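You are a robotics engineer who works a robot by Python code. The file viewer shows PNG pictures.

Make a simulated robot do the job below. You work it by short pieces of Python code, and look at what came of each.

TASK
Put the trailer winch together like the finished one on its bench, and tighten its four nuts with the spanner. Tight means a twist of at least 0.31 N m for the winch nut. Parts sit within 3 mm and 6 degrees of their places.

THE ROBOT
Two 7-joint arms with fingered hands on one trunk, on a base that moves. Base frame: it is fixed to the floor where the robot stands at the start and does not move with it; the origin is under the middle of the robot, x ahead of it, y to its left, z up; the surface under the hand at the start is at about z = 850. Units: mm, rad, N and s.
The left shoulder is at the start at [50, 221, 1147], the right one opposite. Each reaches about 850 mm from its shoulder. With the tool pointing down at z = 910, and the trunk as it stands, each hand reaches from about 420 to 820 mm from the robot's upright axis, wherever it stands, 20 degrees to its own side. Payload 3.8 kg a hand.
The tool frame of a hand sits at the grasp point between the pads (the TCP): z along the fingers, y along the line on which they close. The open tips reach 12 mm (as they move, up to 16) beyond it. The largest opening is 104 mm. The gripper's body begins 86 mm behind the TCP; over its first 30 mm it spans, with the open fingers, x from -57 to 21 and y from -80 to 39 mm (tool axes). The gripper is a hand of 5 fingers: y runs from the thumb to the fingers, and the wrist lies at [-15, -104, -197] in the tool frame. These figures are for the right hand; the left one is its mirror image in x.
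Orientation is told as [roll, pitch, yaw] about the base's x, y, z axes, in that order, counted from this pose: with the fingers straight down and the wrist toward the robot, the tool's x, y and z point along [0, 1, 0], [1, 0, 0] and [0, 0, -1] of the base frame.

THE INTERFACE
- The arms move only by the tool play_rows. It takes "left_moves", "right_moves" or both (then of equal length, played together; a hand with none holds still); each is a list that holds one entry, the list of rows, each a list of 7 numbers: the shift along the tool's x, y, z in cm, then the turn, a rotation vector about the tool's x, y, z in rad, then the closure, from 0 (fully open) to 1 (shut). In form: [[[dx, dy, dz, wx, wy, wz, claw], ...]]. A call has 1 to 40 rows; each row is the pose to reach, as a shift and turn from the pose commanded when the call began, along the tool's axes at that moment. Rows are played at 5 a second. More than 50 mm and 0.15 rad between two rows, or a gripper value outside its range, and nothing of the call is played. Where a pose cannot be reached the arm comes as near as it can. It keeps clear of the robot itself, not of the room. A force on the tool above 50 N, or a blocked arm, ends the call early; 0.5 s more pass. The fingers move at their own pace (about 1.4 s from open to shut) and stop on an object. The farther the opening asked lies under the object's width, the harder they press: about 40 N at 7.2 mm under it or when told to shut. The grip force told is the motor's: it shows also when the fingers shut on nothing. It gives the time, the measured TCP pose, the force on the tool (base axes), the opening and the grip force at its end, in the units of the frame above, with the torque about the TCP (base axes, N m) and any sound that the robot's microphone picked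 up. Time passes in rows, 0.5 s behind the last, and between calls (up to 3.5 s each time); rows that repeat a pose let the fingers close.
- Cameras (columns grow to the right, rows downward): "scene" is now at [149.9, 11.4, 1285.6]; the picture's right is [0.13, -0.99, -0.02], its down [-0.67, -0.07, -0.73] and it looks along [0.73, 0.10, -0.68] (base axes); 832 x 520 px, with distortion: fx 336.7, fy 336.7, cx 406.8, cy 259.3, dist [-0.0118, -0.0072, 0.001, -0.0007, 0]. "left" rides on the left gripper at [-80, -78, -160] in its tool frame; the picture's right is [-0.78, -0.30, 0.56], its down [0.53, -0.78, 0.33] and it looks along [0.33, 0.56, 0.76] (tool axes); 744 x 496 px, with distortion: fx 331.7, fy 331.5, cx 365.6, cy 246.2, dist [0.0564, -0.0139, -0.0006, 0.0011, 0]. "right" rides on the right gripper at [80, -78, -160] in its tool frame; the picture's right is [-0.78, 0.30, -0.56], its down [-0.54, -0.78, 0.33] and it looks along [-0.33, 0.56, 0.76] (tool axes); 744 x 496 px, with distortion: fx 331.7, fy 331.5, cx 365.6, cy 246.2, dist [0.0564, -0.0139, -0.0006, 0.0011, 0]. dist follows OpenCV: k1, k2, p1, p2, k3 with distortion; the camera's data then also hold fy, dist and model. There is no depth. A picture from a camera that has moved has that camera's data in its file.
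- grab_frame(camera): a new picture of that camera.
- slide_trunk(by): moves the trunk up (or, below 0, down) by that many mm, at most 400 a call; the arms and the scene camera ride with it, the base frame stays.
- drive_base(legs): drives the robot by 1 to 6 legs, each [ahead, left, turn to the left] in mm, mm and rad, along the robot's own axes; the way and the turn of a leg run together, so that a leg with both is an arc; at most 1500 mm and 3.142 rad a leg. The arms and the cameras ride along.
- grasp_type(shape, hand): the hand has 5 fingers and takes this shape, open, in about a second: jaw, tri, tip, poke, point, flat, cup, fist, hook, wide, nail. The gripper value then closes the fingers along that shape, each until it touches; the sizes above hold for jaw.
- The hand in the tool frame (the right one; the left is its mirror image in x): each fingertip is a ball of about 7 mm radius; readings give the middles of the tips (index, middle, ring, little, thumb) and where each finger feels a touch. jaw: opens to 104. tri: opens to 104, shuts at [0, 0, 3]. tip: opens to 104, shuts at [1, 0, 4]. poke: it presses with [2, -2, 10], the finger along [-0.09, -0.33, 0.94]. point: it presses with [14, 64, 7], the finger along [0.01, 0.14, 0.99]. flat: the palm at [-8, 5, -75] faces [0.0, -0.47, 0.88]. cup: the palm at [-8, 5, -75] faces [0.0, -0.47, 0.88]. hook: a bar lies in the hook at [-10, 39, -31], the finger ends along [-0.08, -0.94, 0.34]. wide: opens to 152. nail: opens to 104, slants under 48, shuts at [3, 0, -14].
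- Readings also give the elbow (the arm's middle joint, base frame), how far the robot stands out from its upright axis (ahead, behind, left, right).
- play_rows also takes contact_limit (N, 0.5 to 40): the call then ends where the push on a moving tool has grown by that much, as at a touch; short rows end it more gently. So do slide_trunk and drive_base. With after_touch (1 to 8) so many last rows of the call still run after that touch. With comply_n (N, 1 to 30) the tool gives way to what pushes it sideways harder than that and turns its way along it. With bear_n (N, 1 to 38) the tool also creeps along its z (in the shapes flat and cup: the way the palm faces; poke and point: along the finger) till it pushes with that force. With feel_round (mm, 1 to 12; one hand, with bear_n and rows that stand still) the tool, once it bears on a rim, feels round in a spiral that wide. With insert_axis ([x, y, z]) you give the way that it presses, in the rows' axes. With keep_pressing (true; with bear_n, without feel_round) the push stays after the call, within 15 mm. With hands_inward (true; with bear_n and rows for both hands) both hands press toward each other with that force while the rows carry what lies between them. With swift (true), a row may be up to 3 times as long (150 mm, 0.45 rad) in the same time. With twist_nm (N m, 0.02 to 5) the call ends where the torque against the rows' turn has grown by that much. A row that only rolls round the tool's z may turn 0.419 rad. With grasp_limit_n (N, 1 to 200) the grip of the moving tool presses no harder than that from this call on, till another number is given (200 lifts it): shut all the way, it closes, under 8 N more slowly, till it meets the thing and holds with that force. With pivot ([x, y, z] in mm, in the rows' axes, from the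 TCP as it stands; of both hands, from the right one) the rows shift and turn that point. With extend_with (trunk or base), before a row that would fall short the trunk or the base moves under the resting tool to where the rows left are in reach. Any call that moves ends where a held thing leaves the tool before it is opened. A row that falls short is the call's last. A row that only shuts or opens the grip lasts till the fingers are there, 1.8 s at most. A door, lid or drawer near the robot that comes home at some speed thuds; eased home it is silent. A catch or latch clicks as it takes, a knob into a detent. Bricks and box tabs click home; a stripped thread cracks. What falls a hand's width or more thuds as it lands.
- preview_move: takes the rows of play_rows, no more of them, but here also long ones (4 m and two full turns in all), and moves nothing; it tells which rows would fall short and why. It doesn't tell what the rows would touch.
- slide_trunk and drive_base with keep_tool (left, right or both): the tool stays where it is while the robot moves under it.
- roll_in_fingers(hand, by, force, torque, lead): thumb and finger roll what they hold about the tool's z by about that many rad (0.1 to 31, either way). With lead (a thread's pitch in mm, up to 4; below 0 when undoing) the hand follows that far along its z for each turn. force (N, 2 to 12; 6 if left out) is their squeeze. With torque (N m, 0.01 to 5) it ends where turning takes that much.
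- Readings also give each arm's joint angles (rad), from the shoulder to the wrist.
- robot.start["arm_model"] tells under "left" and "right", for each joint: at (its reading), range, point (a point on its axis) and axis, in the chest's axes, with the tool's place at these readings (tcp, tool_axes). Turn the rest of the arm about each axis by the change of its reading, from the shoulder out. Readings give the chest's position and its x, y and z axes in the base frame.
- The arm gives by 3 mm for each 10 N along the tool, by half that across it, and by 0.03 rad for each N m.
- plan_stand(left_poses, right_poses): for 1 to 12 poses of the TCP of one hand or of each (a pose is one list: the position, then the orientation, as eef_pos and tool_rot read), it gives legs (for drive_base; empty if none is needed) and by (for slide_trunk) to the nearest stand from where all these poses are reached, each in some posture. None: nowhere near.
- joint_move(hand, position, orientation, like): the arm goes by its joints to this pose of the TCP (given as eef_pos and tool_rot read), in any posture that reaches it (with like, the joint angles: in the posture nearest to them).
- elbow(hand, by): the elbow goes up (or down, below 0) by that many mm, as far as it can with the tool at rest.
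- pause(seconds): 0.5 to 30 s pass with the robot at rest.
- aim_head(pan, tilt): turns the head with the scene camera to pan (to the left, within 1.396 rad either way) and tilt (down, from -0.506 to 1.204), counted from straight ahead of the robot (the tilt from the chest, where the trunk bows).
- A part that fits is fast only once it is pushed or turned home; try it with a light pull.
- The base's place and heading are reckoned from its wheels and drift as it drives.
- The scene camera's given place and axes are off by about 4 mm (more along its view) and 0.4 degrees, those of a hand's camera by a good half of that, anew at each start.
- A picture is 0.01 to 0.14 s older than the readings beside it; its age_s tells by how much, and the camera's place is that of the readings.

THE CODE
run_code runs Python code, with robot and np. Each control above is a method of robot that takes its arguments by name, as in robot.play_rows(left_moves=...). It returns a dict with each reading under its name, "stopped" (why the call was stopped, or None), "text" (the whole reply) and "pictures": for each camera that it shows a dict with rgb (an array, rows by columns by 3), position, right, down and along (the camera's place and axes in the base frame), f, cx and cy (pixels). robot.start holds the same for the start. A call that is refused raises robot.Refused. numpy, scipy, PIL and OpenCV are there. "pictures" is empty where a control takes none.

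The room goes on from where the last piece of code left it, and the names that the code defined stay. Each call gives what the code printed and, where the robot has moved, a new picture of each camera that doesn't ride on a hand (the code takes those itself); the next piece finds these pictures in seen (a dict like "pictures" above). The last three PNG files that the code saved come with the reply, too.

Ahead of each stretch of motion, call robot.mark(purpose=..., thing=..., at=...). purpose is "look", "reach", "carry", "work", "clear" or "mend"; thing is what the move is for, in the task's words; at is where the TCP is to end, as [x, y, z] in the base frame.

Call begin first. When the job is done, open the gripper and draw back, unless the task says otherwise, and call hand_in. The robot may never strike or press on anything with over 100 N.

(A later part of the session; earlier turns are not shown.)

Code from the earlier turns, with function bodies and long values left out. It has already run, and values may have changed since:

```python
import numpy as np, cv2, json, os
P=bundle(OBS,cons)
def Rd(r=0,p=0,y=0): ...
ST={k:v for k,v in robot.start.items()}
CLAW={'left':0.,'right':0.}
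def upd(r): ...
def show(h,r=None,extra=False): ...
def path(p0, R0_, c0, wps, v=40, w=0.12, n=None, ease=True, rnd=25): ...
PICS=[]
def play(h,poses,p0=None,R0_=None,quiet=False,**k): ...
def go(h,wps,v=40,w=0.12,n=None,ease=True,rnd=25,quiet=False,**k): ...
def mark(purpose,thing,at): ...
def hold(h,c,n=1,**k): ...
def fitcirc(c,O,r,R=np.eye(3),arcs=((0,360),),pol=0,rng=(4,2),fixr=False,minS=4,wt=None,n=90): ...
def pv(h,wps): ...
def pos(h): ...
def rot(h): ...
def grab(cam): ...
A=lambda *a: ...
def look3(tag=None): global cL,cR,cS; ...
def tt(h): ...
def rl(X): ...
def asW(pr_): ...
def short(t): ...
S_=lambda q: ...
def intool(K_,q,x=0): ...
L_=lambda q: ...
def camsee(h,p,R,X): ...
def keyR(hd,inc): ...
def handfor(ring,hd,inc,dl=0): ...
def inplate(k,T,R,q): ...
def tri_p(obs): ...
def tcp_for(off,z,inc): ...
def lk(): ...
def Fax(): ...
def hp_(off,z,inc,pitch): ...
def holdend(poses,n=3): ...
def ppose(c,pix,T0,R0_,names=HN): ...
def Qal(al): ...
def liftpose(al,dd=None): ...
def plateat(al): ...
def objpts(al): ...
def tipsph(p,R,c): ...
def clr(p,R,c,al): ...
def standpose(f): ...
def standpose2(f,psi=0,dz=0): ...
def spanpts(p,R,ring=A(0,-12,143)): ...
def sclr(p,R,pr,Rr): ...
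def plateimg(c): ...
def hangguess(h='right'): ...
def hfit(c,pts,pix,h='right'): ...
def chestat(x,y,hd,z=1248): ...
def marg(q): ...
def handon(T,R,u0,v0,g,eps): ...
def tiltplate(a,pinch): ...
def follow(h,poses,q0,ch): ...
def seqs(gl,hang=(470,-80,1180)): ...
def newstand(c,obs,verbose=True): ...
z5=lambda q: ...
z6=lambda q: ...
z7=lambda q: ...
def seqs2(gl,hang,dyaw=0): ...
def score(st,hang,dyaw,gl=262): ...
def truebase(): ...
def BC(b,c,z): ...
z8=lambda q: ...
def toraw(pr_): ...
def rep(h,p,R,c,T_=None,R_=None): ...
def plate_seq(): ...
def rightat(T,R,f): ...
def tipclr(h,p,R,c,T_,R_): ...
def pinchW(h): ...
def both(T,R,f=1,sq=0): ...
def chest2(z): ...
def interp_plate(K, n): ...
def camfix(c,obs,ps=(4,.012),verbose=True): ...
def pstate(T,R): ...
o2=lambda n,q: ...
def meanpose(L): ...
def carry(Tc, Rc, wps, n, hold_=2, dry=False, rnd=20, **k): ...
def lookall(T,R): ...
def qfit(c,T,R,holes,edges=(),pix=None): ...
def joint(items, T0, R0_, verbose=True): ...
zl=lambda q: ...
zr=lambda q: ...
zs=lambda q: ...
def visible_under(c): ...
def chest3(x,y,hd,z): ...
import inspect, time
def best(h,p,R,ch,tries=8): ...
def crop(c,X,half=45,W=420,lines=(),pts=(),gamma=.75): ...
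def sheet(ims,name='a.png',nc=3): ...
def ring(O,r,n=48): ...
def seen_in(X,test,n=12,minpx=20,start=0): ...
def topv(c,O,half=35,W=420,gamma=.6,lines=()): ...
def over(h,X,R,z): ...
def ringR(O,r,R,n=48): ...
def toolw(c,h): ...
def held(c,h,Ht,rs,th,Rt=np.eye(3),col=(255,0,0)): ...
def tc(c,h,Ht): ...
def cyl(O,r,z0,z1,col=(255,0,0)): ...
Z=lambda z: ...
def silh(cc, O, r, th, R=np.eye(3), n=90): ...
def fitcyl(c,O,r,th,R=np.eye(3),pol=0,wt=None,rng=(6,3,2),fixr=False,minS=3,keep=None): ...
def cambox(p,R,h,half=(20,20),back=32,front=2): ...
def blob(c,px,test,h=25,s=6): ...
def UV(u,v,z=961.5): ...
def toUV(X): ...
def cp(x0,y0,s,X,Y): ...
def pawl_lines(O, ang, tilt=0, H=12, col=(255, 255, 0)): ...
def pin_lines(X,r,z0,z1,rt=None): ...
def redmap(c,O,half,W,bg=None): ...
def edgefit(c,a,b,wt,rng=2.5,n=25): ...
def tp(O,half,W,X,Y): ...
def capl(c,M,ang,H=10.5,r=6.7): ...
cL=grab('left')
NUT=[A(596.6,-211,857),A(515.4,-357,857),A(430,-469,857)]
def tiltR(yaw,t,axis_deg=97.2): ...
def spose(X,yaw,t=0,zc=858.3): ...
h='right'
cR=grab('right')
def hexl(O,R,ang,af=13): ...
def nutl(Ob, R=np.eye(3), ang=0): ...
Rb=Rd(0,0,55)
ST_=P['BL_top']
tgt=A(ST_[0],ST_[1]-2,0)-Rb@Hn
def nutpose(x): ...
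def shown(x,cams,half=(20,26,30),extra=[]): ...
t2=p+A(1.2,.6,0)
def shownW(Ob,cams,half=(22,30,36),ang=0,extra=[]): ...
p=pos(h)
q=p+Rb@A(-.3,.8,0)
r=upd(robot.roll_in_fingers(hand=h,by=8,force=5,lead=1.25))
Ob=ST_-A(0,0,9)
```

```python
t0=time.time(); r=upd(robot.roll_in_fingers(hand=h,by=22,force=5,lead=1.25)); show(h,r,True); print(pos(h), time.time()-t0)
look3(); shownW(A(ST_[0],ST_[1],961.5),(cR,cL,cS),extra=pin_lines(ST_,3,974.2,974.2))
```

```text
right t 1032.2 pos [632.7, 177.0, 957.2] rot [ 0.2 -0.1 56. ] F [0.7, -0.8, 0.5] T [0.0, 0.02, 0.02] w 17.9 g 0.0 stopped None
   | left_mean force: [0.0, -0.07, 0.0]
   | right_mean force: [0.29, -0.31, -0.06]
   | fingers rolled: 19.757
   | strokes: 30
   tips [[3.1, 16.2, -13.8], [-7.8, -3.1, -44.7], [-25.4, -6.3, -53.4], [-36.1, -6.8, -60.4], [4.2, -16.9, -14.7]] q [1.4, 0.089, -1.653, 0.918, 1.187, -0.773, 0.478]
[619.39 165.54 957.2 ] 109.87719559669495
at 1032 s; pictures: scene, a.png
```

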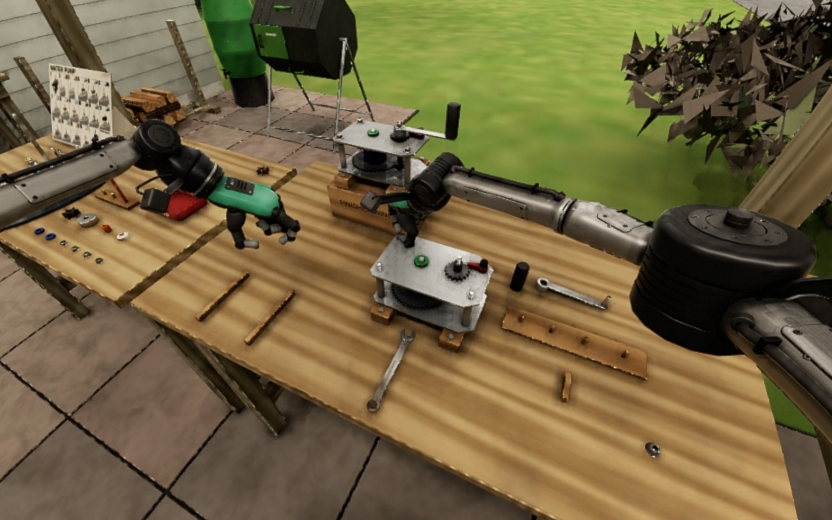

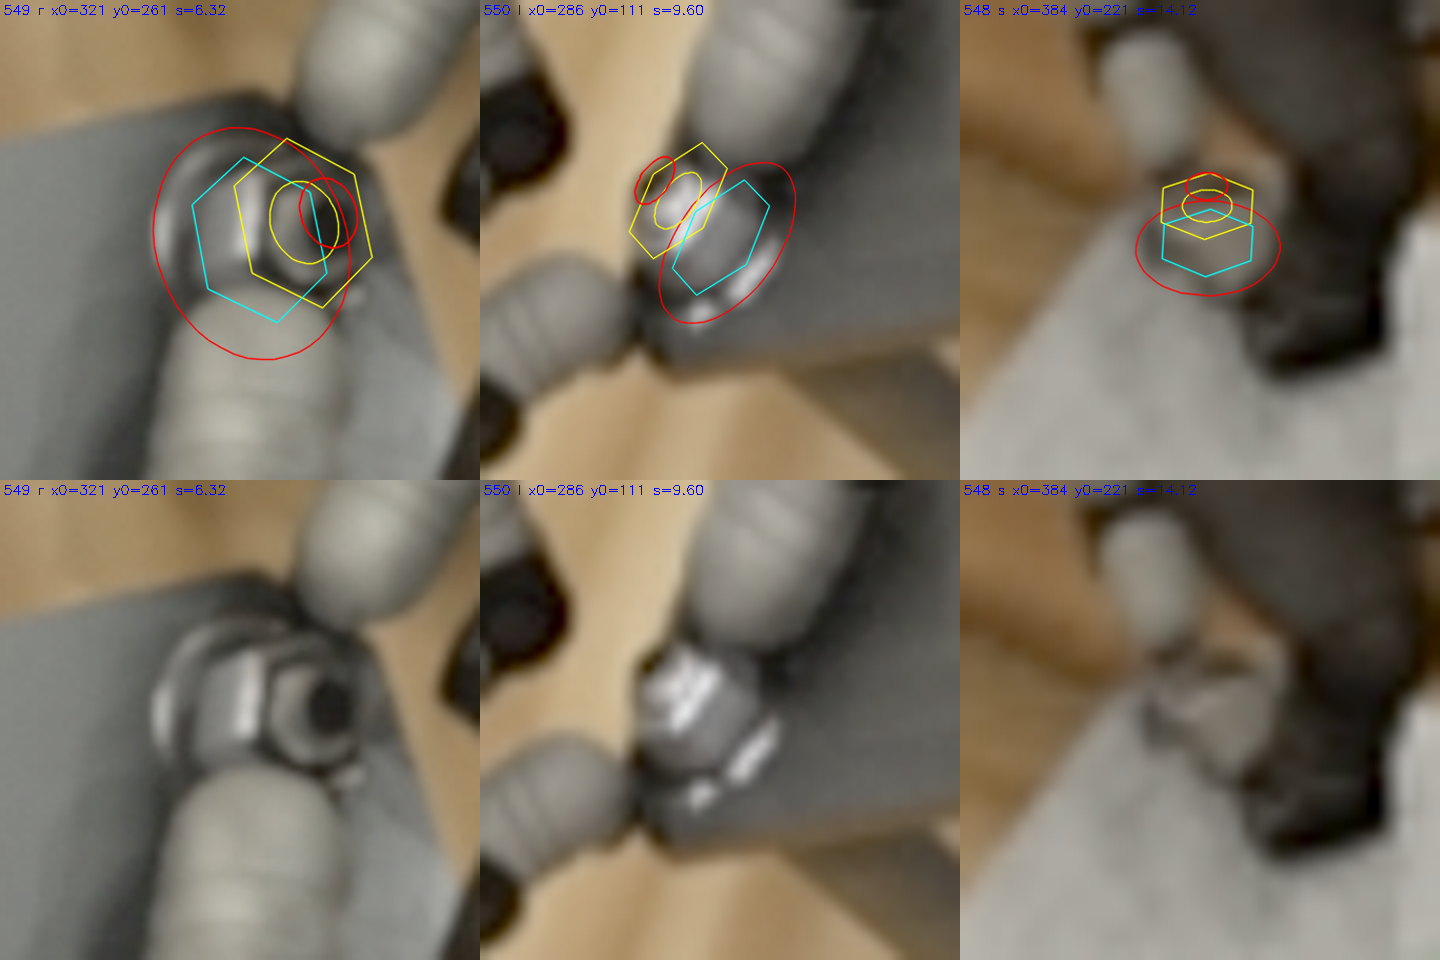

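```python
r=upd(robot.roll_in_fingers(hand=h,by=14,force=5,lead=0.9)); show(h,r,True); print(pos(h))
look3(); shownW(A(ST_[0],ST_[1],961.5),(cR,cL,cS),extra=pin_lines(ST_,3,974.2,974.2))
```

```text
right t 1053.2 pos [634.9, 176.2, 957.6] rot [ 0.2 -0.1 56. ] F [-0.2, 0.8, -0.1] T [-0.02, -0.02, 0.0] w 17.9 g 0.0 stopped it turns too hard, or the strokes slip, at about 0.06 N m
   | left_mean force: [0.07, 0.1, -0.01]
   | right_mean force: [0.54, 0.44, 0.22]
   | fingers rolled: 5.533
   | strokes: 9
   | stopped: it turns too hard, or the strokes slip, at about 0.06 N m
   tips [[3.0, 16.1, -14.5], [-7.9, -3.1, -46.4], [-25.6, -6.1, -55.7], [-35.8, -8.4, -61.8], [2.6, -17.4, -15.2]] q [1.4, 0.087, -1.653, 0.916, 1.187, -0.771, 0.478]
[621.58 164.71 957.6 ]
at 1053 s; pictures: scene, a.png
```

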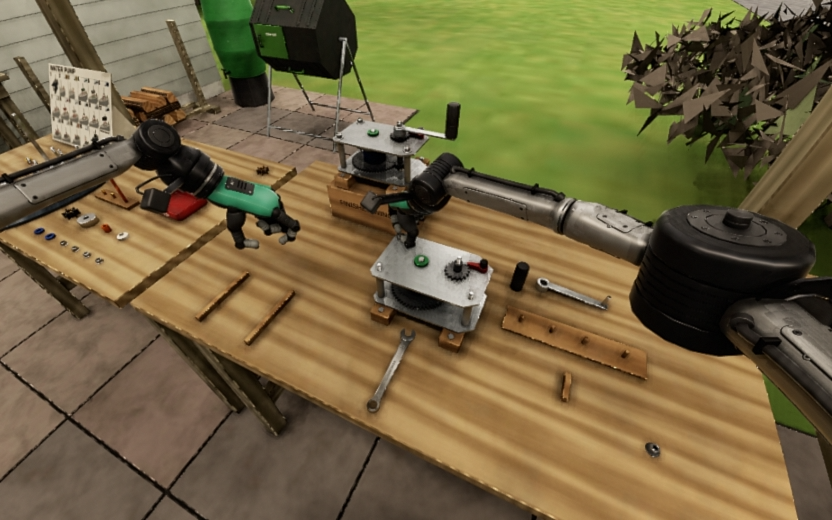

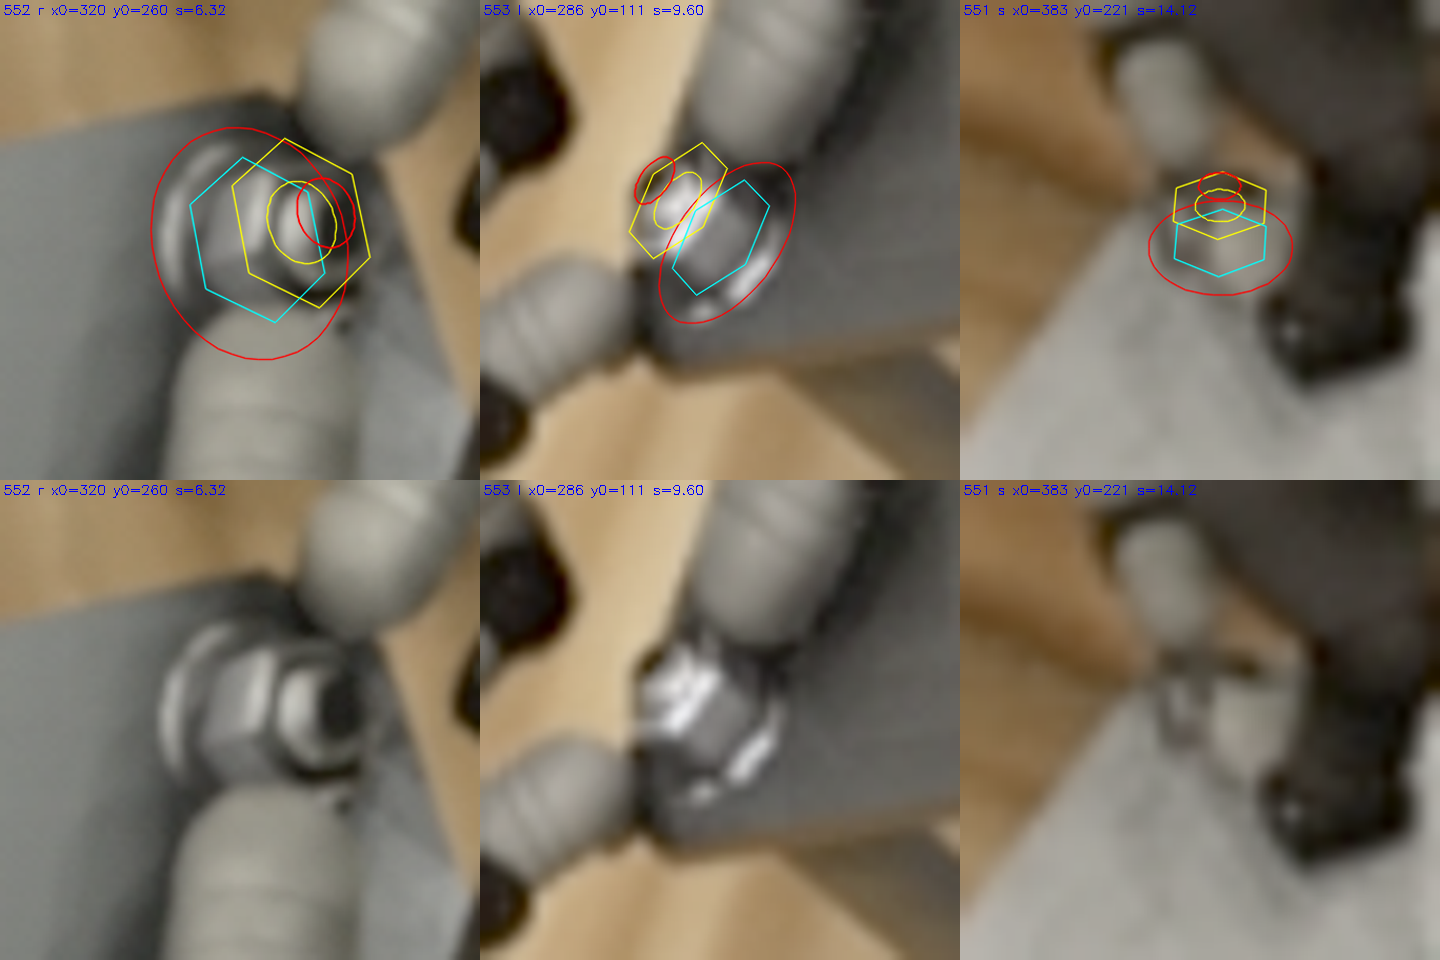

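```python
p=pos(h); R=rot(h); CLAW[h]=.83
mark('clear','nut',p+A(0,0,30))
r=play(h,[(p+A(0,0,3),R,.8),(p+A(0,0,14),R,.78),(p+A(0,0,34),R,.78)],quiet=True)
look3(); Ob=A(ST_[0],ST_[1],961.5)
sheet([crop(cR,Ob,22,W=480,gamma=.6,lines=nutl(Ob)),crop(cL,Ob,30,W=480,gamma=.6,lines=nutl(Ob)),crop(PICS[84],P['m_nutBL']-A(0,0,10),30,W=480,gamma=.6,lines=nutl(P['m_nutBL']-A(0,0,12.6)))],'b.png')
Rn=Rd(0,0,70); tr=over(h,NUT[1],Rn,878)
wps=[(p+A(-5,-25,75),None,.78),(A(575,-120,1030),Rd(0,0,62),.78),(A(525,-330,960),Rn,.78),(tr+A(0,0,25),Rn,.78),(tr,Rn,.78)]
print(short(pv(h,[(w[0],w[1] if w[1] is not None else R) for w in wps]+[(tr-A(0,0,36),Rn)])))
mark('reach','nut',A(tr[0],tr[1],845))
r=go(h,wps,v=38,rnd=35); show(h,None,True)
cR=grab(h); O,rr,s=fitcirc(cR,NUT[1]+A(0,0,2),3.6,pol=1,rng=(5,2)); print(O,rr,s,'tool',rot(h).T@(O-pos(h)))
sheet([topv(cR,O,18,W=540,lines=[(ring(O,rr),(255,0,0))])],nc=1)
```

```text
every row is in reach
right t 1058.6 pos [536.9, -347.4, 879.0] rot [-0.1 -0.1 70.4] F [0.4, -0.6, -0.6] T [0.0, 0.02, -0.01] w 22.6 g 0.0 stopped None
   | right joints allow a turn about the tool's z of: [0.0, -2.967]
right t 1058.6 pos [536.9, -347.4, 879.0] rot [-0.1 -0.1 70.4] F [0.4, -0.6, -0.6] T [0.0, 0.02, -0.01] w 22.6 g 0.0 stopped None
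   | right joints allow a turn about the tool's z of: [0.0, -2.967]
   tips [[3.5, 18.7, -13.3], [-8.7, -4.7, -47.1], [-25.7, -7.2, -55.4], [-35.8, -8.4, -61.8], [2.9, -20.5, -14.6]] q [1.197, 1.765, -1.873, 2.068, 1.892, -0.382, -0.894]
[ 510.97 -355.24  859.  ] 3.1809217452270357 (34, 34, 0.05) tool [ 5.62  0.24 19.99]
at 1059 s; pictures: scene, b.png, a.png
```

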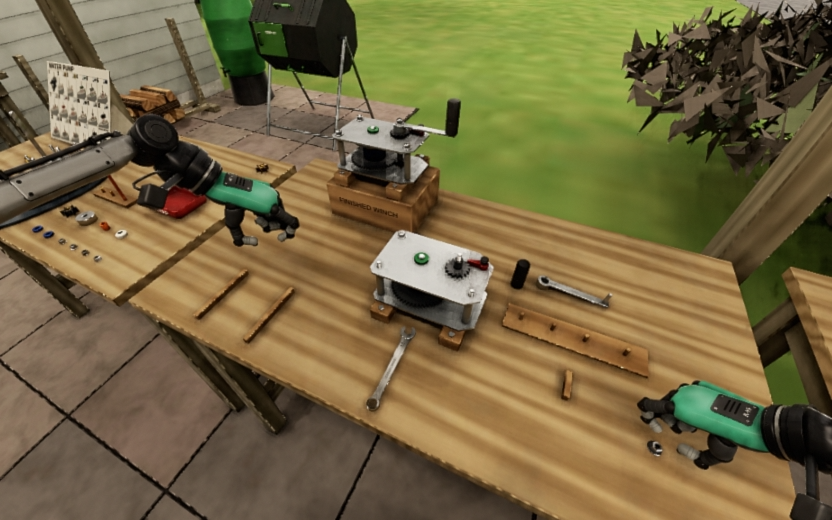

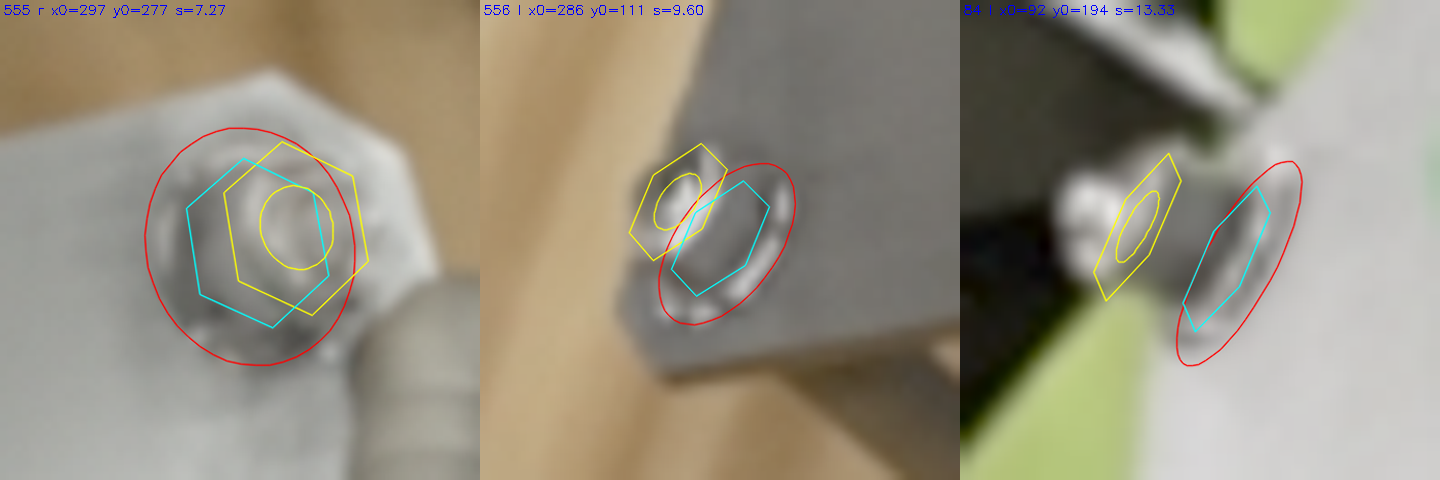

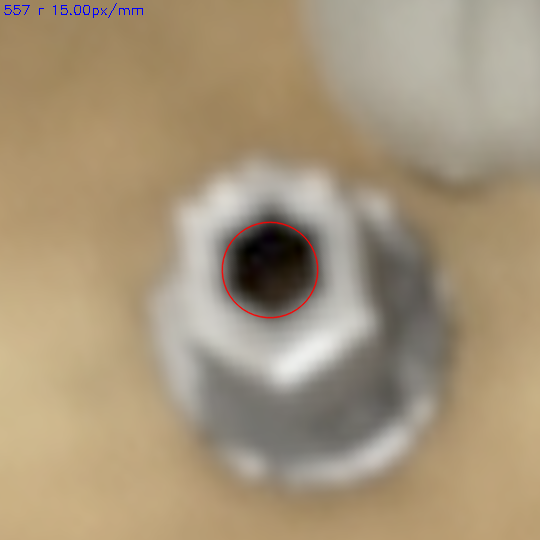

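```python
def picknut(O,yaw,Rm,zlo=842.5):
    X=A(O[0],O[1],0)-Rm@A(1.2,-.8,0); R=Rd(0,0,yaw); p=X-R@A(3,-1,0)
    go(h,[(A(p[0],p[1],857),R,.86)],v=8,w=.11,quiet=True)
    c=grab(h); p_,R_=toolw(c,h)
    r=play(h,[(A(p[0],p[1],z),R,.86) for z in (853,850,847.5,845.5,844,zlo)],contact_limit=2); print(pos(h))
    r=hold(h,1,7,grasp_limit_n=5,bear_n=2); print(ST[h+'_fingertips'],pos(h))
    c0=grab(h); p_,R_=toolw(c0,h); Xn=p_+R_@A(4.2,-1.3,0); Xn[2]=850
    sheet([crop(c,Xn+A(0,0,5),22,W=480,gamma=.6,lines=nutl(Xn,np.eye(3),yaw)),crop(c0,Xn+A(0,0,5),20,W=480,gamma=.6,lines=nutl(Xn,np.eye(3),yaw)),crop(c0,Xn+A(0,0,5),20,W=480,gamma=.6)])
picknut(A(510.9,-355.4,0),95,rot(h))
```

```text
right t 1061.8 pos [538.4, -340.9, 851.7] rot [ 0.3  0.3 96. ] F [-0.5, -0.3, 1.7] T [0.01, 0.01, -0.01] w 14.8 g 0.0 stopped stopped in row 4 (right hand): the force on the tool changed by as much as was asked; the commanded pose now lies on the row's line, as far along as the tool got
   | right_touch: [-, -, -, -, [1.3, -8.8, -7.9]]
   | right joints allow a turn about the tool's z of: [0.349, -2.618]
   | stopped in row 4 (right hand): the force on the tool changed by as much as was asked; the commanded pose now lies on the row's line, as far along as the tool got
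[ 517.72 -350.96  851.7 ]
right t 1064.0 pos [538.4, -342.8, 851.2] rot [ 0.3  0.3 96. ] F [-0.6, 0.0, 0.5] T [-0.02, -0.04, 0.0] w 0.7 g 4.8 stopped stopped in row 7 (right hand): the held thing left the tool; the commanded pose is now the measured one
   | left_mean force: [0.31, 0.0, -0.08]
   | right_mean force: [-0.04, -0.07, 1.39]
   | right joints allow a turn about the tool's z of: [0.349, -2.618]
   | stopped in row 7 (right hand): the held thing left the tool; the commanded pose is now the measured one
[[4.4, 7.2, -15.1], [-8.8, -4.4, -56.0], [-25.0, -7.4, -61.8], [-35.8, -6.8, -67.8], [3.2, -5.3, -15.7]] [ 517.69 -352.86  851.2 ]
at 1064 s; pictures: scene, a.png
```

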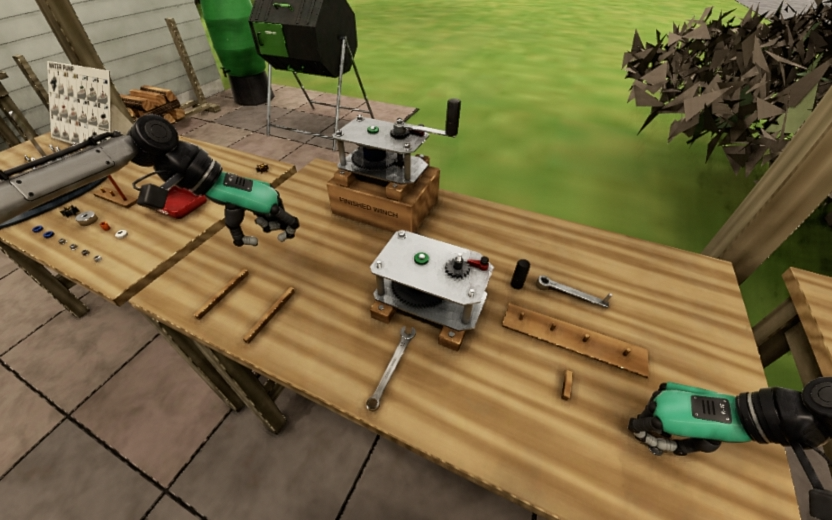

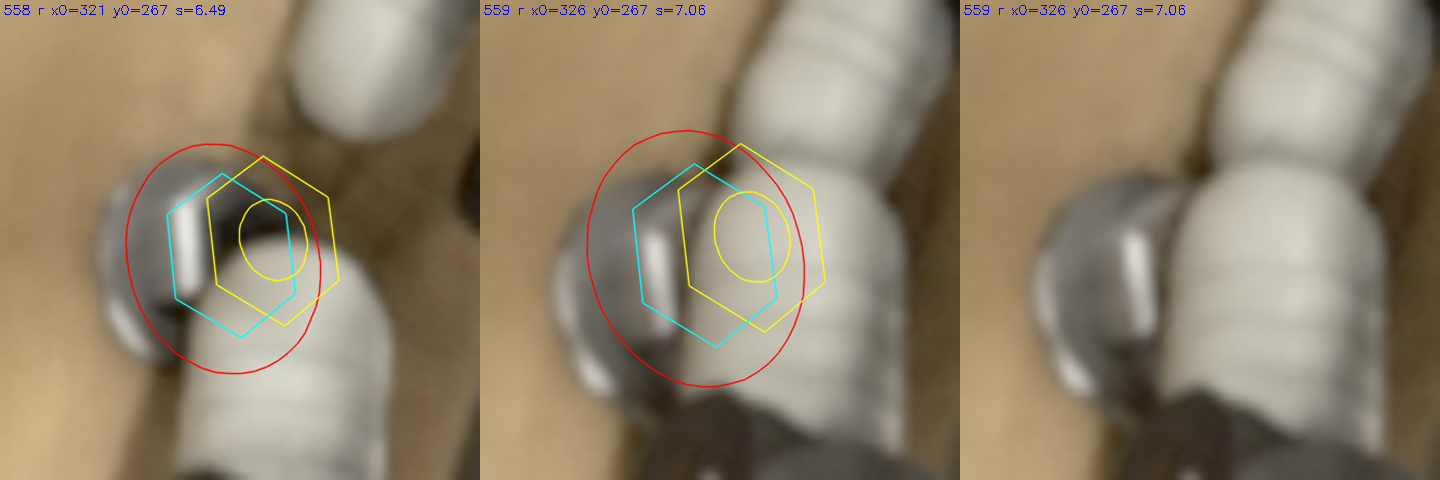

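```python
p=pos(h); R=rot(h); q=p+R@A(1.5,-4,0); mark('mend','nut',A(q[0],q[1],845))
r=play(h,[(p+A(0,0,2),R,.93),((p+q)/2+A(0,0,4),R,.84),(q+A(0,0,3),R,.83),(q+A(0,0,2),R,.83)]); print(pos(h),q)
c=grab(h); p_,R_=toolw(c,h); Xn=p_+R_@A(4.2,-1.3,0); Xn[2]=850
sheet([crop(c,Xn+A(0,0,5),22,W=540,gamma=.6,lines=nutl(Xn,np.eye(3),95))],nc=1)
```

```text
right t 1065.4 pos [537.3, -347.7, 853.0] rot [ 0.3  0.3 96. ] F [0.1, 1.2, 0.1] T [-0.02, 0.04, 0.02] w 17.3 g 0.1 stopped None
   | right joints allow a turn about the tool's z of: [0.524, -2.618]
[ 516.52 -357.74  853.  ] [ 516.55 -356.98  851.23]
at 1065 s; pictures: scene, a.png
```

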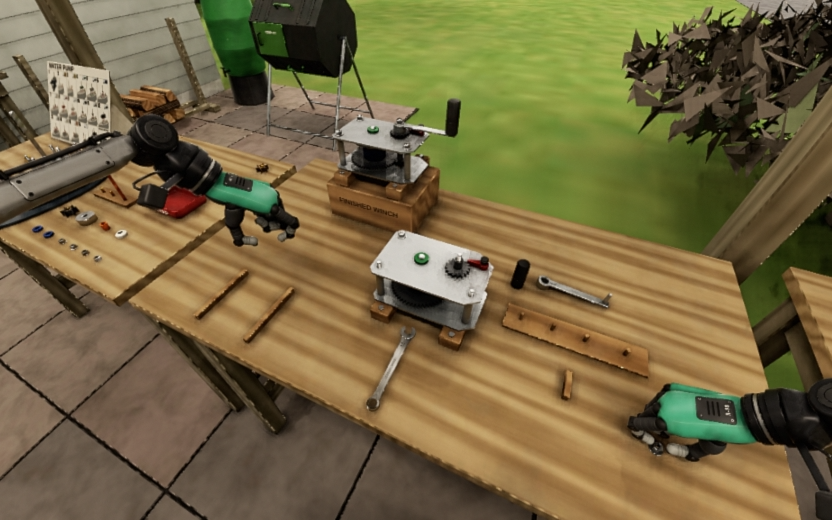

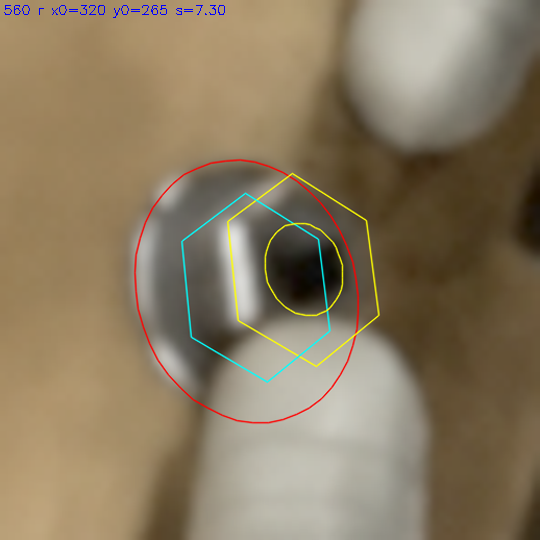

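```python
p=pos(h); R=rot(h)
r=play(h,[(A(p[0],p[1],z),R,.83) for z in (850,847.5,845.5,844.6)],contact_limit=2)
r=hold(h,1,7,grasp_limit_n=5); print(ST[h+'_fingertips'],pos(h))
c0=grab(h); p_,R_=toolw(c0,h); Xn=p_+R_@A(4.2,-1.3,0); Xn[2]=850
sheet([crop(c0,Xn+A(0,0,5),20,W=480,gamma=.6,lines=nutl(Xn,np.eye(3),95)),crop(c0,Xn+A(0,0,5),20,W=480,gamma=.6)],nc=2)
```

```text
right t 1066.7 pos [537.1, -347.4, 844.5] rot [ 0.3  0.3 96. ] F [-1.4, 0.2, -0.4] T [-0.01, 0.03, -0.01] w 17.7 g 0.0 stopped None
   | right joints allow a turn about the tool's z of: [0.349, -2.618]
right t 1068.6 pos [537.3, -347.2, 844.9] rot [ 0.3  0.3 96. ] F [-0.9, 0.0, 0.7] T [0.02, 0.0, -0.02] w 9.9 g 5.2 stopped None
   | left_mean force: [0.15, -0.08, 0.01]
   | right_mean force: [-0.06, 0.09, 0.88]
   | right_touch: [[3.9, 7.6, -11.7], -, -, -, [0.7, -7.8, -13.2]]
   | right joints allow a turn about the tool's z of: [0.349, -2.618]
[[4.0, 10.4, -12.4], [-7.4, -2.1, -57.1], [-25.0, -5.7, -63.7], [-36.0, -6.0, -69.3], [2.5, -14.2, -14.4]] [ 516.53 -357.24  844.9 ]
at 1069 s; pictures: scene, a.png
```

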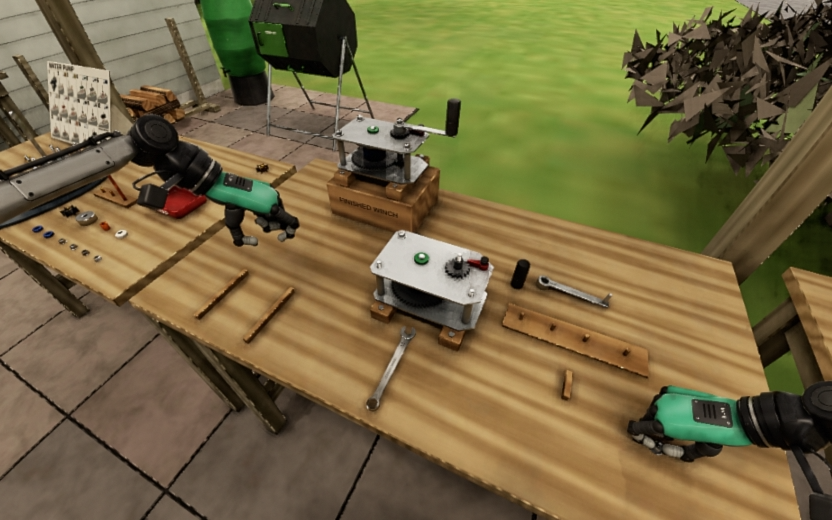

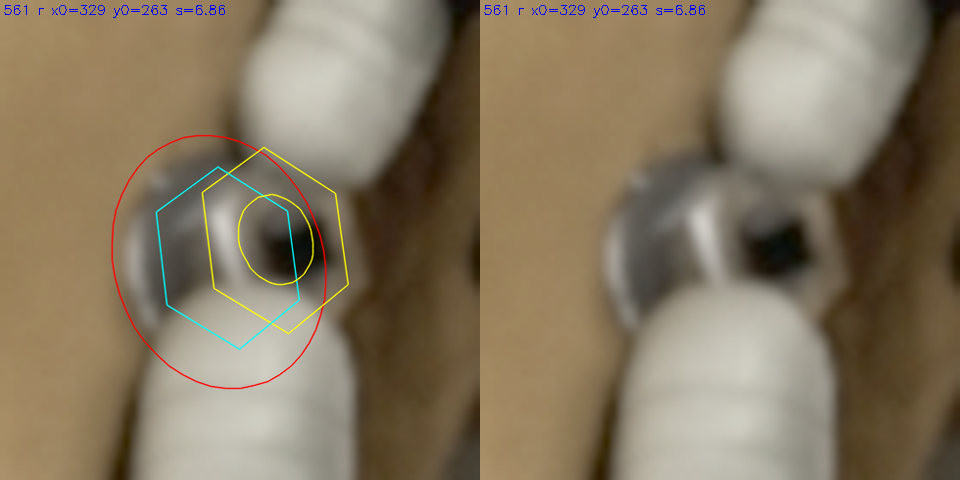

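```python
def carrynut(name,yaw,via,dz=20,off=A(1.5,-1,0)):
    global ST_,Rb,tgt,p_,R
    Rb=Rd(0,0,yaw); ST_=P[name]; tgt=A(ST_[0],ST_[1],0)+off-Rb@A(3,-.5,0); tgt[2]=ST_[2]+dz
    p=pos(h); R=rot(h); wps=[(x,r_,1) for x,r_ in via]+[(tgt+A(0,-8,12),Rb,1),(tgt,Rb,1)]
    t=short(pv(h,[(w[0],w[1] if w[1] is not None else R) for w in wps]+[(tgt-A(0,0,38),Rb)])); print(t)
    if 'every row' not in t: return
    mark('carry','nut',tgt-A(0,0,28))
    rows=[(p+A(0,0,dz),R,1) for dz in (3,9,17)]+path(p+A(0,0,17),R,1,wps,v=34,rnd=30)
    r=play(h,rows); print(tt(h),pos(h))
    look3(); p_,R=toolw(cR,h)
    tc_=ST[h+'_touch']; zt=(tc_[0][2]+tc_[4][2])/2
    Ob=p_+R@A(4.2,-1,zt+8.3); print('nut bottom guess',Ob)
    shownW(Ob,(cR,cL,cS),half=(28,36,40),ang=yaw,extra=pin_lines(ST_,4,961.5,ST_[2],3))
p=pos(h)
carrynut('FL_top',60,[(p+A(0,30,100),Rd(0,0,90)),(A(500,-100,1020),Rd(0,0,72)),(A(505,60,1025),Rd(0,0,62))])
```

```text
every row is in reach
right t 1073.6 pos [535.5, 163.0, 994.0] rot [ 0.2 -0.2 60.7] F [0.0, 0.7, -0.2] T [0.0, 0.0, -0.01] w 10.2 g 5.0 stopped None
   | right_touch: [[3.5, 6.1, -11.9], -, -, -, [0.7, -8.0, -12.1]]
   | right joints allow a turn about the tool's z of: [1.571, -1.396]
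[3.5, 6.1, -11.9] None [0.7, -8.0, -12.1] [522.   152.93 994.  ]
nut bottom guess [517.87 154.16 997.71]
at 1074 s; pictures: scene, a.png
```

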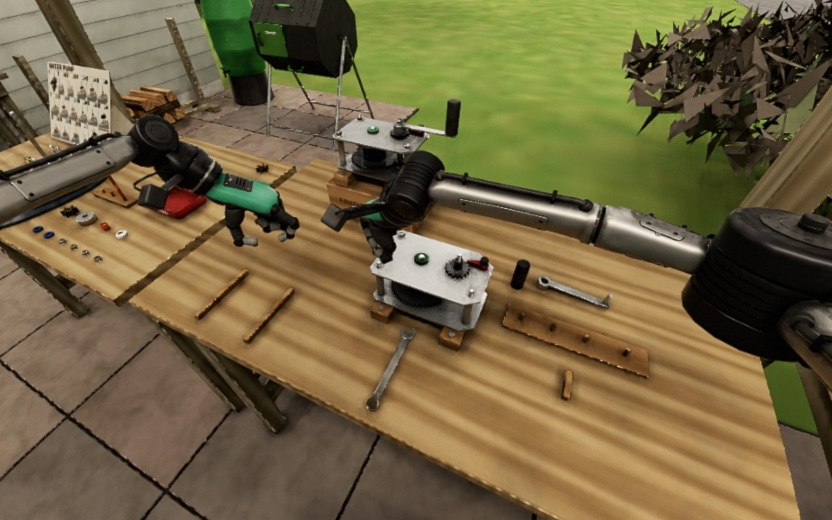

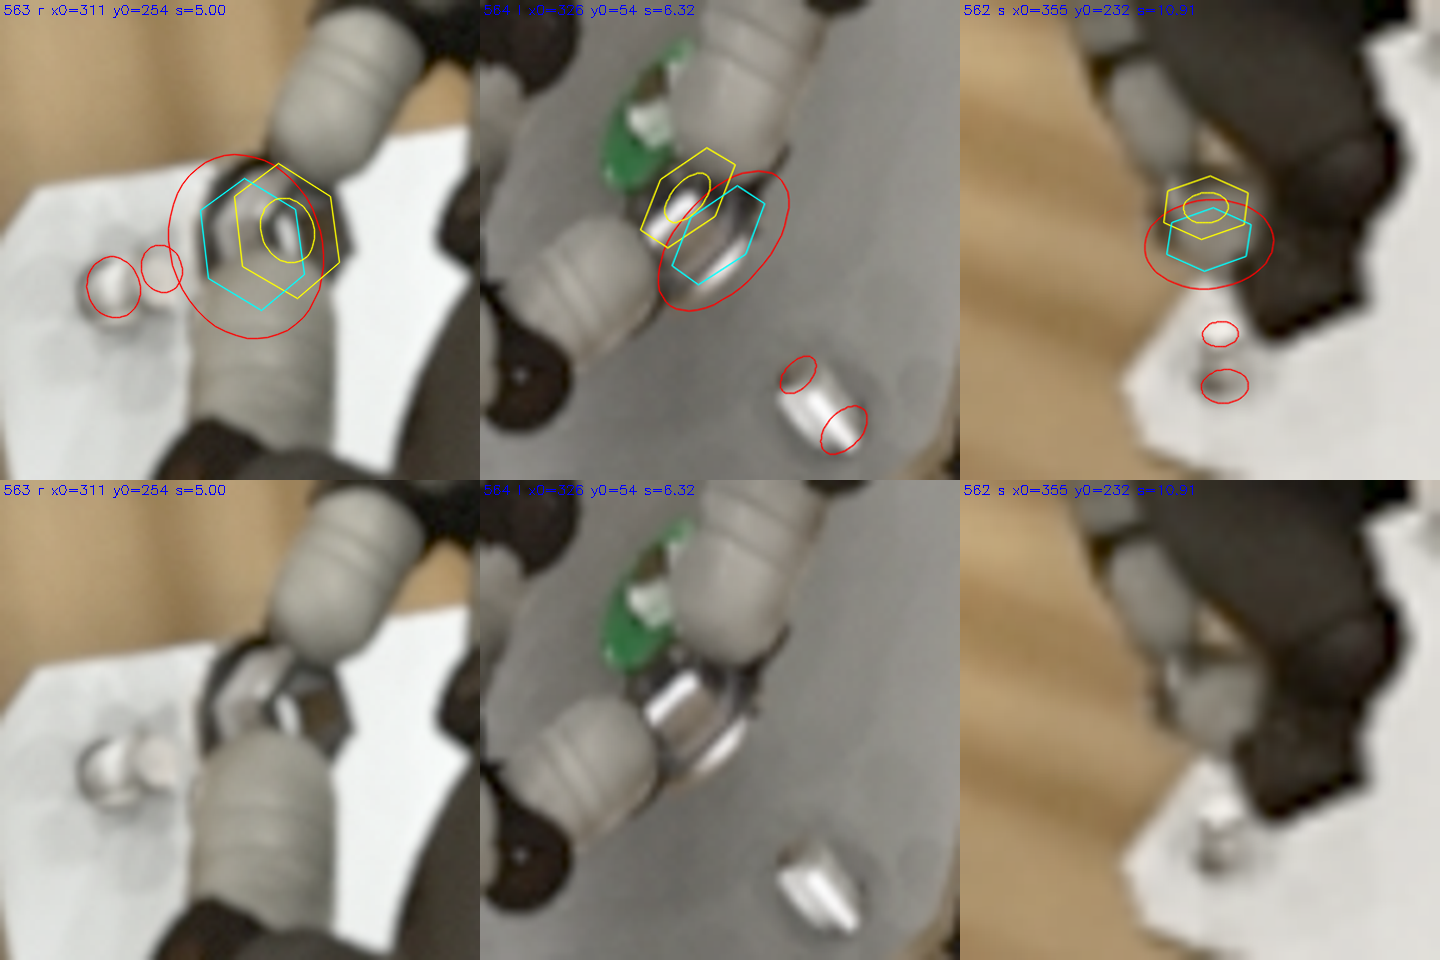

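```python
p=pos(h); t2=p+A(1.7,1.3,0)
r=play(h,[(A(t2[0],t2[1],z),Rb,1) for z in (987,980,975,972,969.5,967,965,963,961,959.5,958)],contact_limit=2); print(pos(h),tt(h))
look3(); shownW(ST_-A(0,0,8),(cR,cL,cS),ang=60,extra=pin_lines(ST_,4,961.5,961.5))
```

```text
right t 1076.0 pos [537.8, 165.9, 966.9] rot [-0.2  0.1 60.9] F [-0.7, -0.6, -0.8] T [0.02, -0.02, 0.01] w 10.2 g 5.1 stopped stopped in row 8 (right hand): the force on the tool changed by as much as was asked; the commanded pose now lies on the row's line, as far along as the tool got
   | right_touch: [[4.3, 6.4, -14.3], -, -, -, [0.6, -8.2, -12.8]]
   | right joints allow a turn about the tool's z of: [1.571, -1.222]
   | stopped in row 8 (right hand): the force on the tool changed by as much as was asked; the commanded pose now lies on the row's line, as far along as the tool got
[524.34 155.8  966.9 ] [4.3, 6.4, -14.3] None [0.6, -8.2, -12.8]
at 1076 s; pictures: scene, a.png
```

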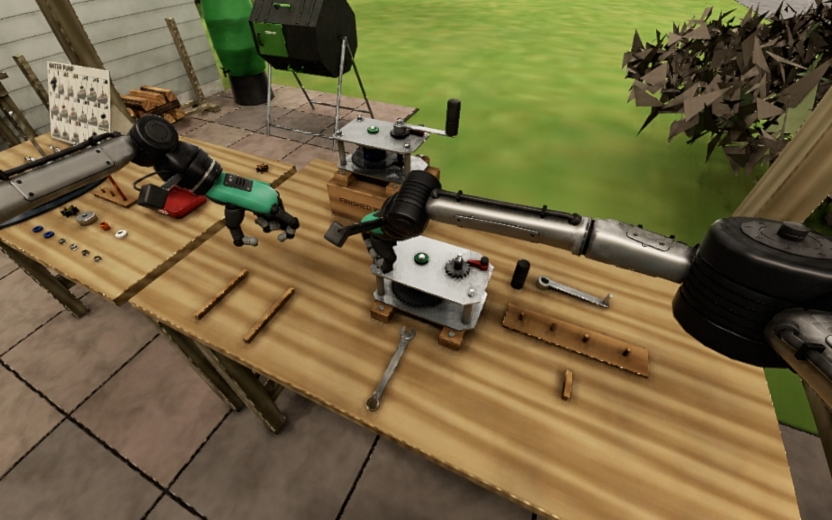

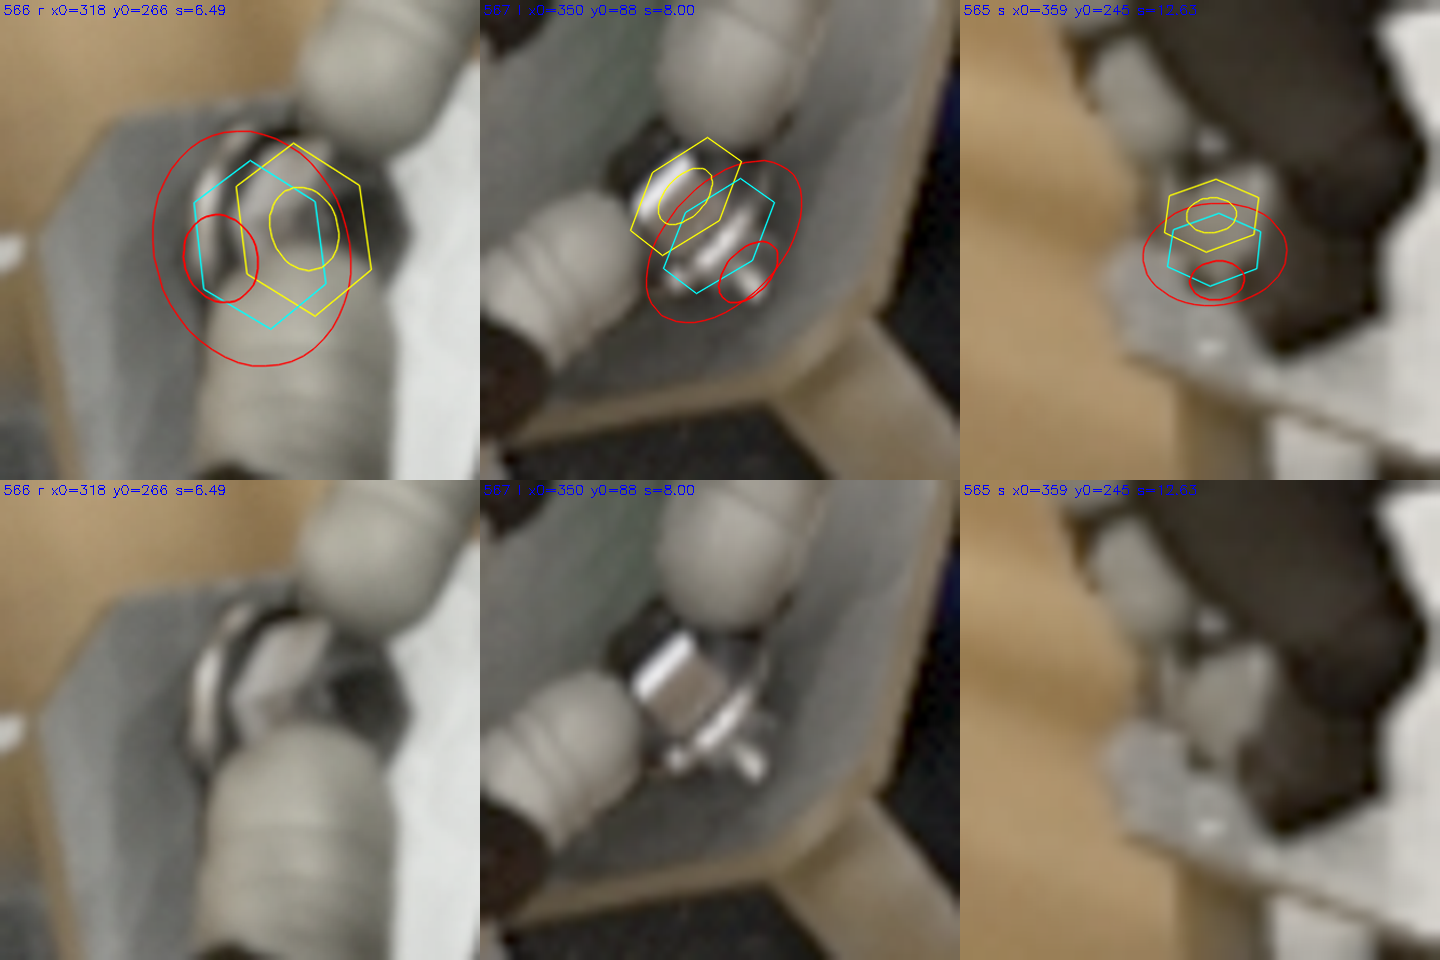

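```python
p=pos(h); t2=p+A(-.8,-1.3,0)
r=play(h,[(A(t2[0],t2[1],z),Rb,1) for z in (966.5,965,963.5,962,960.5,959,957.5)],contact_limit=2.5); print(pos(h),tt(h))
look3(); shownW(ST_-A(0,0,8),(cR,cL,cS),ang=60,extra=pin_lines(ST_,4,961.5,961.5))
```

```text
right t 1078.0 pos [538.4, 164.7, 960.8] rot [ 0.1 -0.2 60.8] F [-1.1, -0.7, 0.5] T [0.02, 0.01, 0.0] w 10.2 g 4.9 stopped stopped in row 7 (right hand): the force on the tool changed by as much as was asked; the commanded pose now lies on the row's line, as far along as the tool got
   | right_touch: [[3.3, 4.8, -13.4], -, -, -, [1.7, -7.8, -13.8]]
   | right joints allow a turn about the tool's z of: [1.571, -1.222]
   | stopped in row 7 (right hand): the force on the tool changed by as much as was asked; the commanded pose now lies on the row's line, as far along as the tool got
[524.92 154.59 960.8 ] [3.3, 4.8, -13.4] None [1.7, -7.8, -13.8]
at 1078 s; pictures: scene, a.png
```

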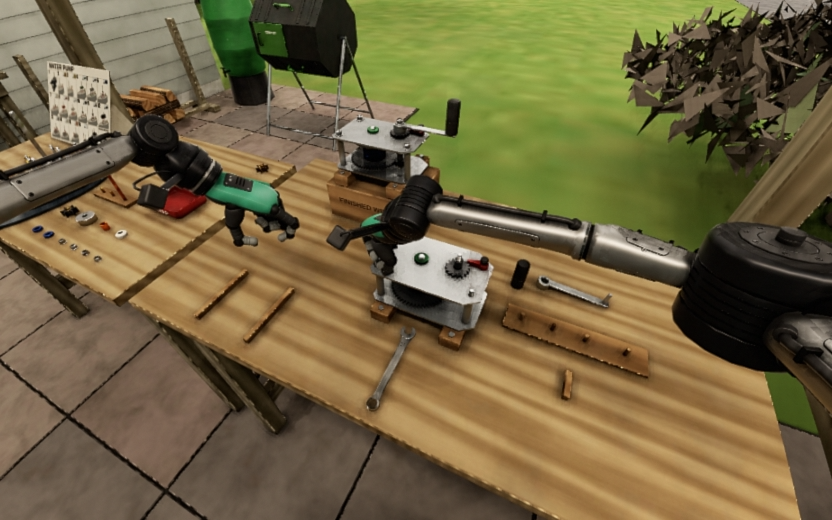

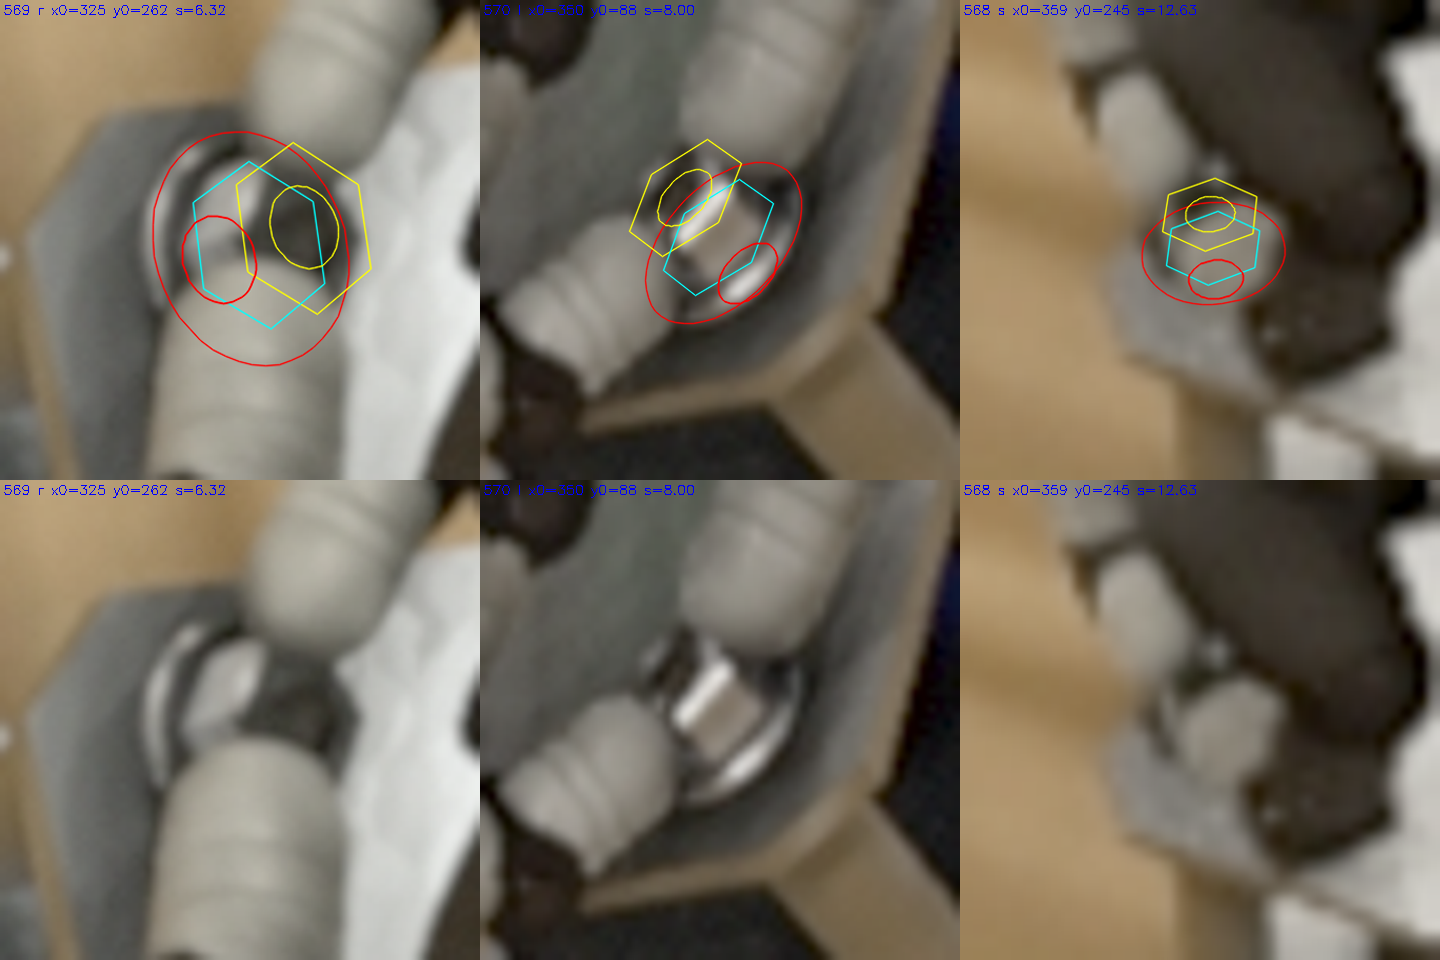

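```python
p=pos(h); mark('work','nut',p-A(0,0,4))
r=play(h,[(p+A(-.8,-.5,.9),Rb,.87)],quiet=True)
r=upd(robot.roll_in_fingers(hand=h,by=31,force=5,lead=1.0)); show(h,r); print(pos(h))
look3(); shownW(A(ST_[0],ST_[1],961.5),(cR,cL,cS),ang=60,extra=pin_lines(ST_,3,974.2,974.2))
```

```text
right t 1130.3 pos [538.2, 163.6, 959.4] rot [ 0.   0.2 60.8] F [1.0, -0.1, -0.5] T [-0.02, -0.02, 0.02] w 17.1 g 0.0 stopped it turns too hard, or the strokes slip, at about 0.09 N m
   | left_mean force: [0.1, -0.14, 0.01]
   | right_mean force: [-0.39, -0.28, 0.06]
   | fingers rolled: 18.134
   | strokes: 25
   | stopped: it turns too hard, or the strokes slip, at about 0.09 N m
[524.71 153.49 959.4 ]
at 1130 s; pictures: scene, a.png
```

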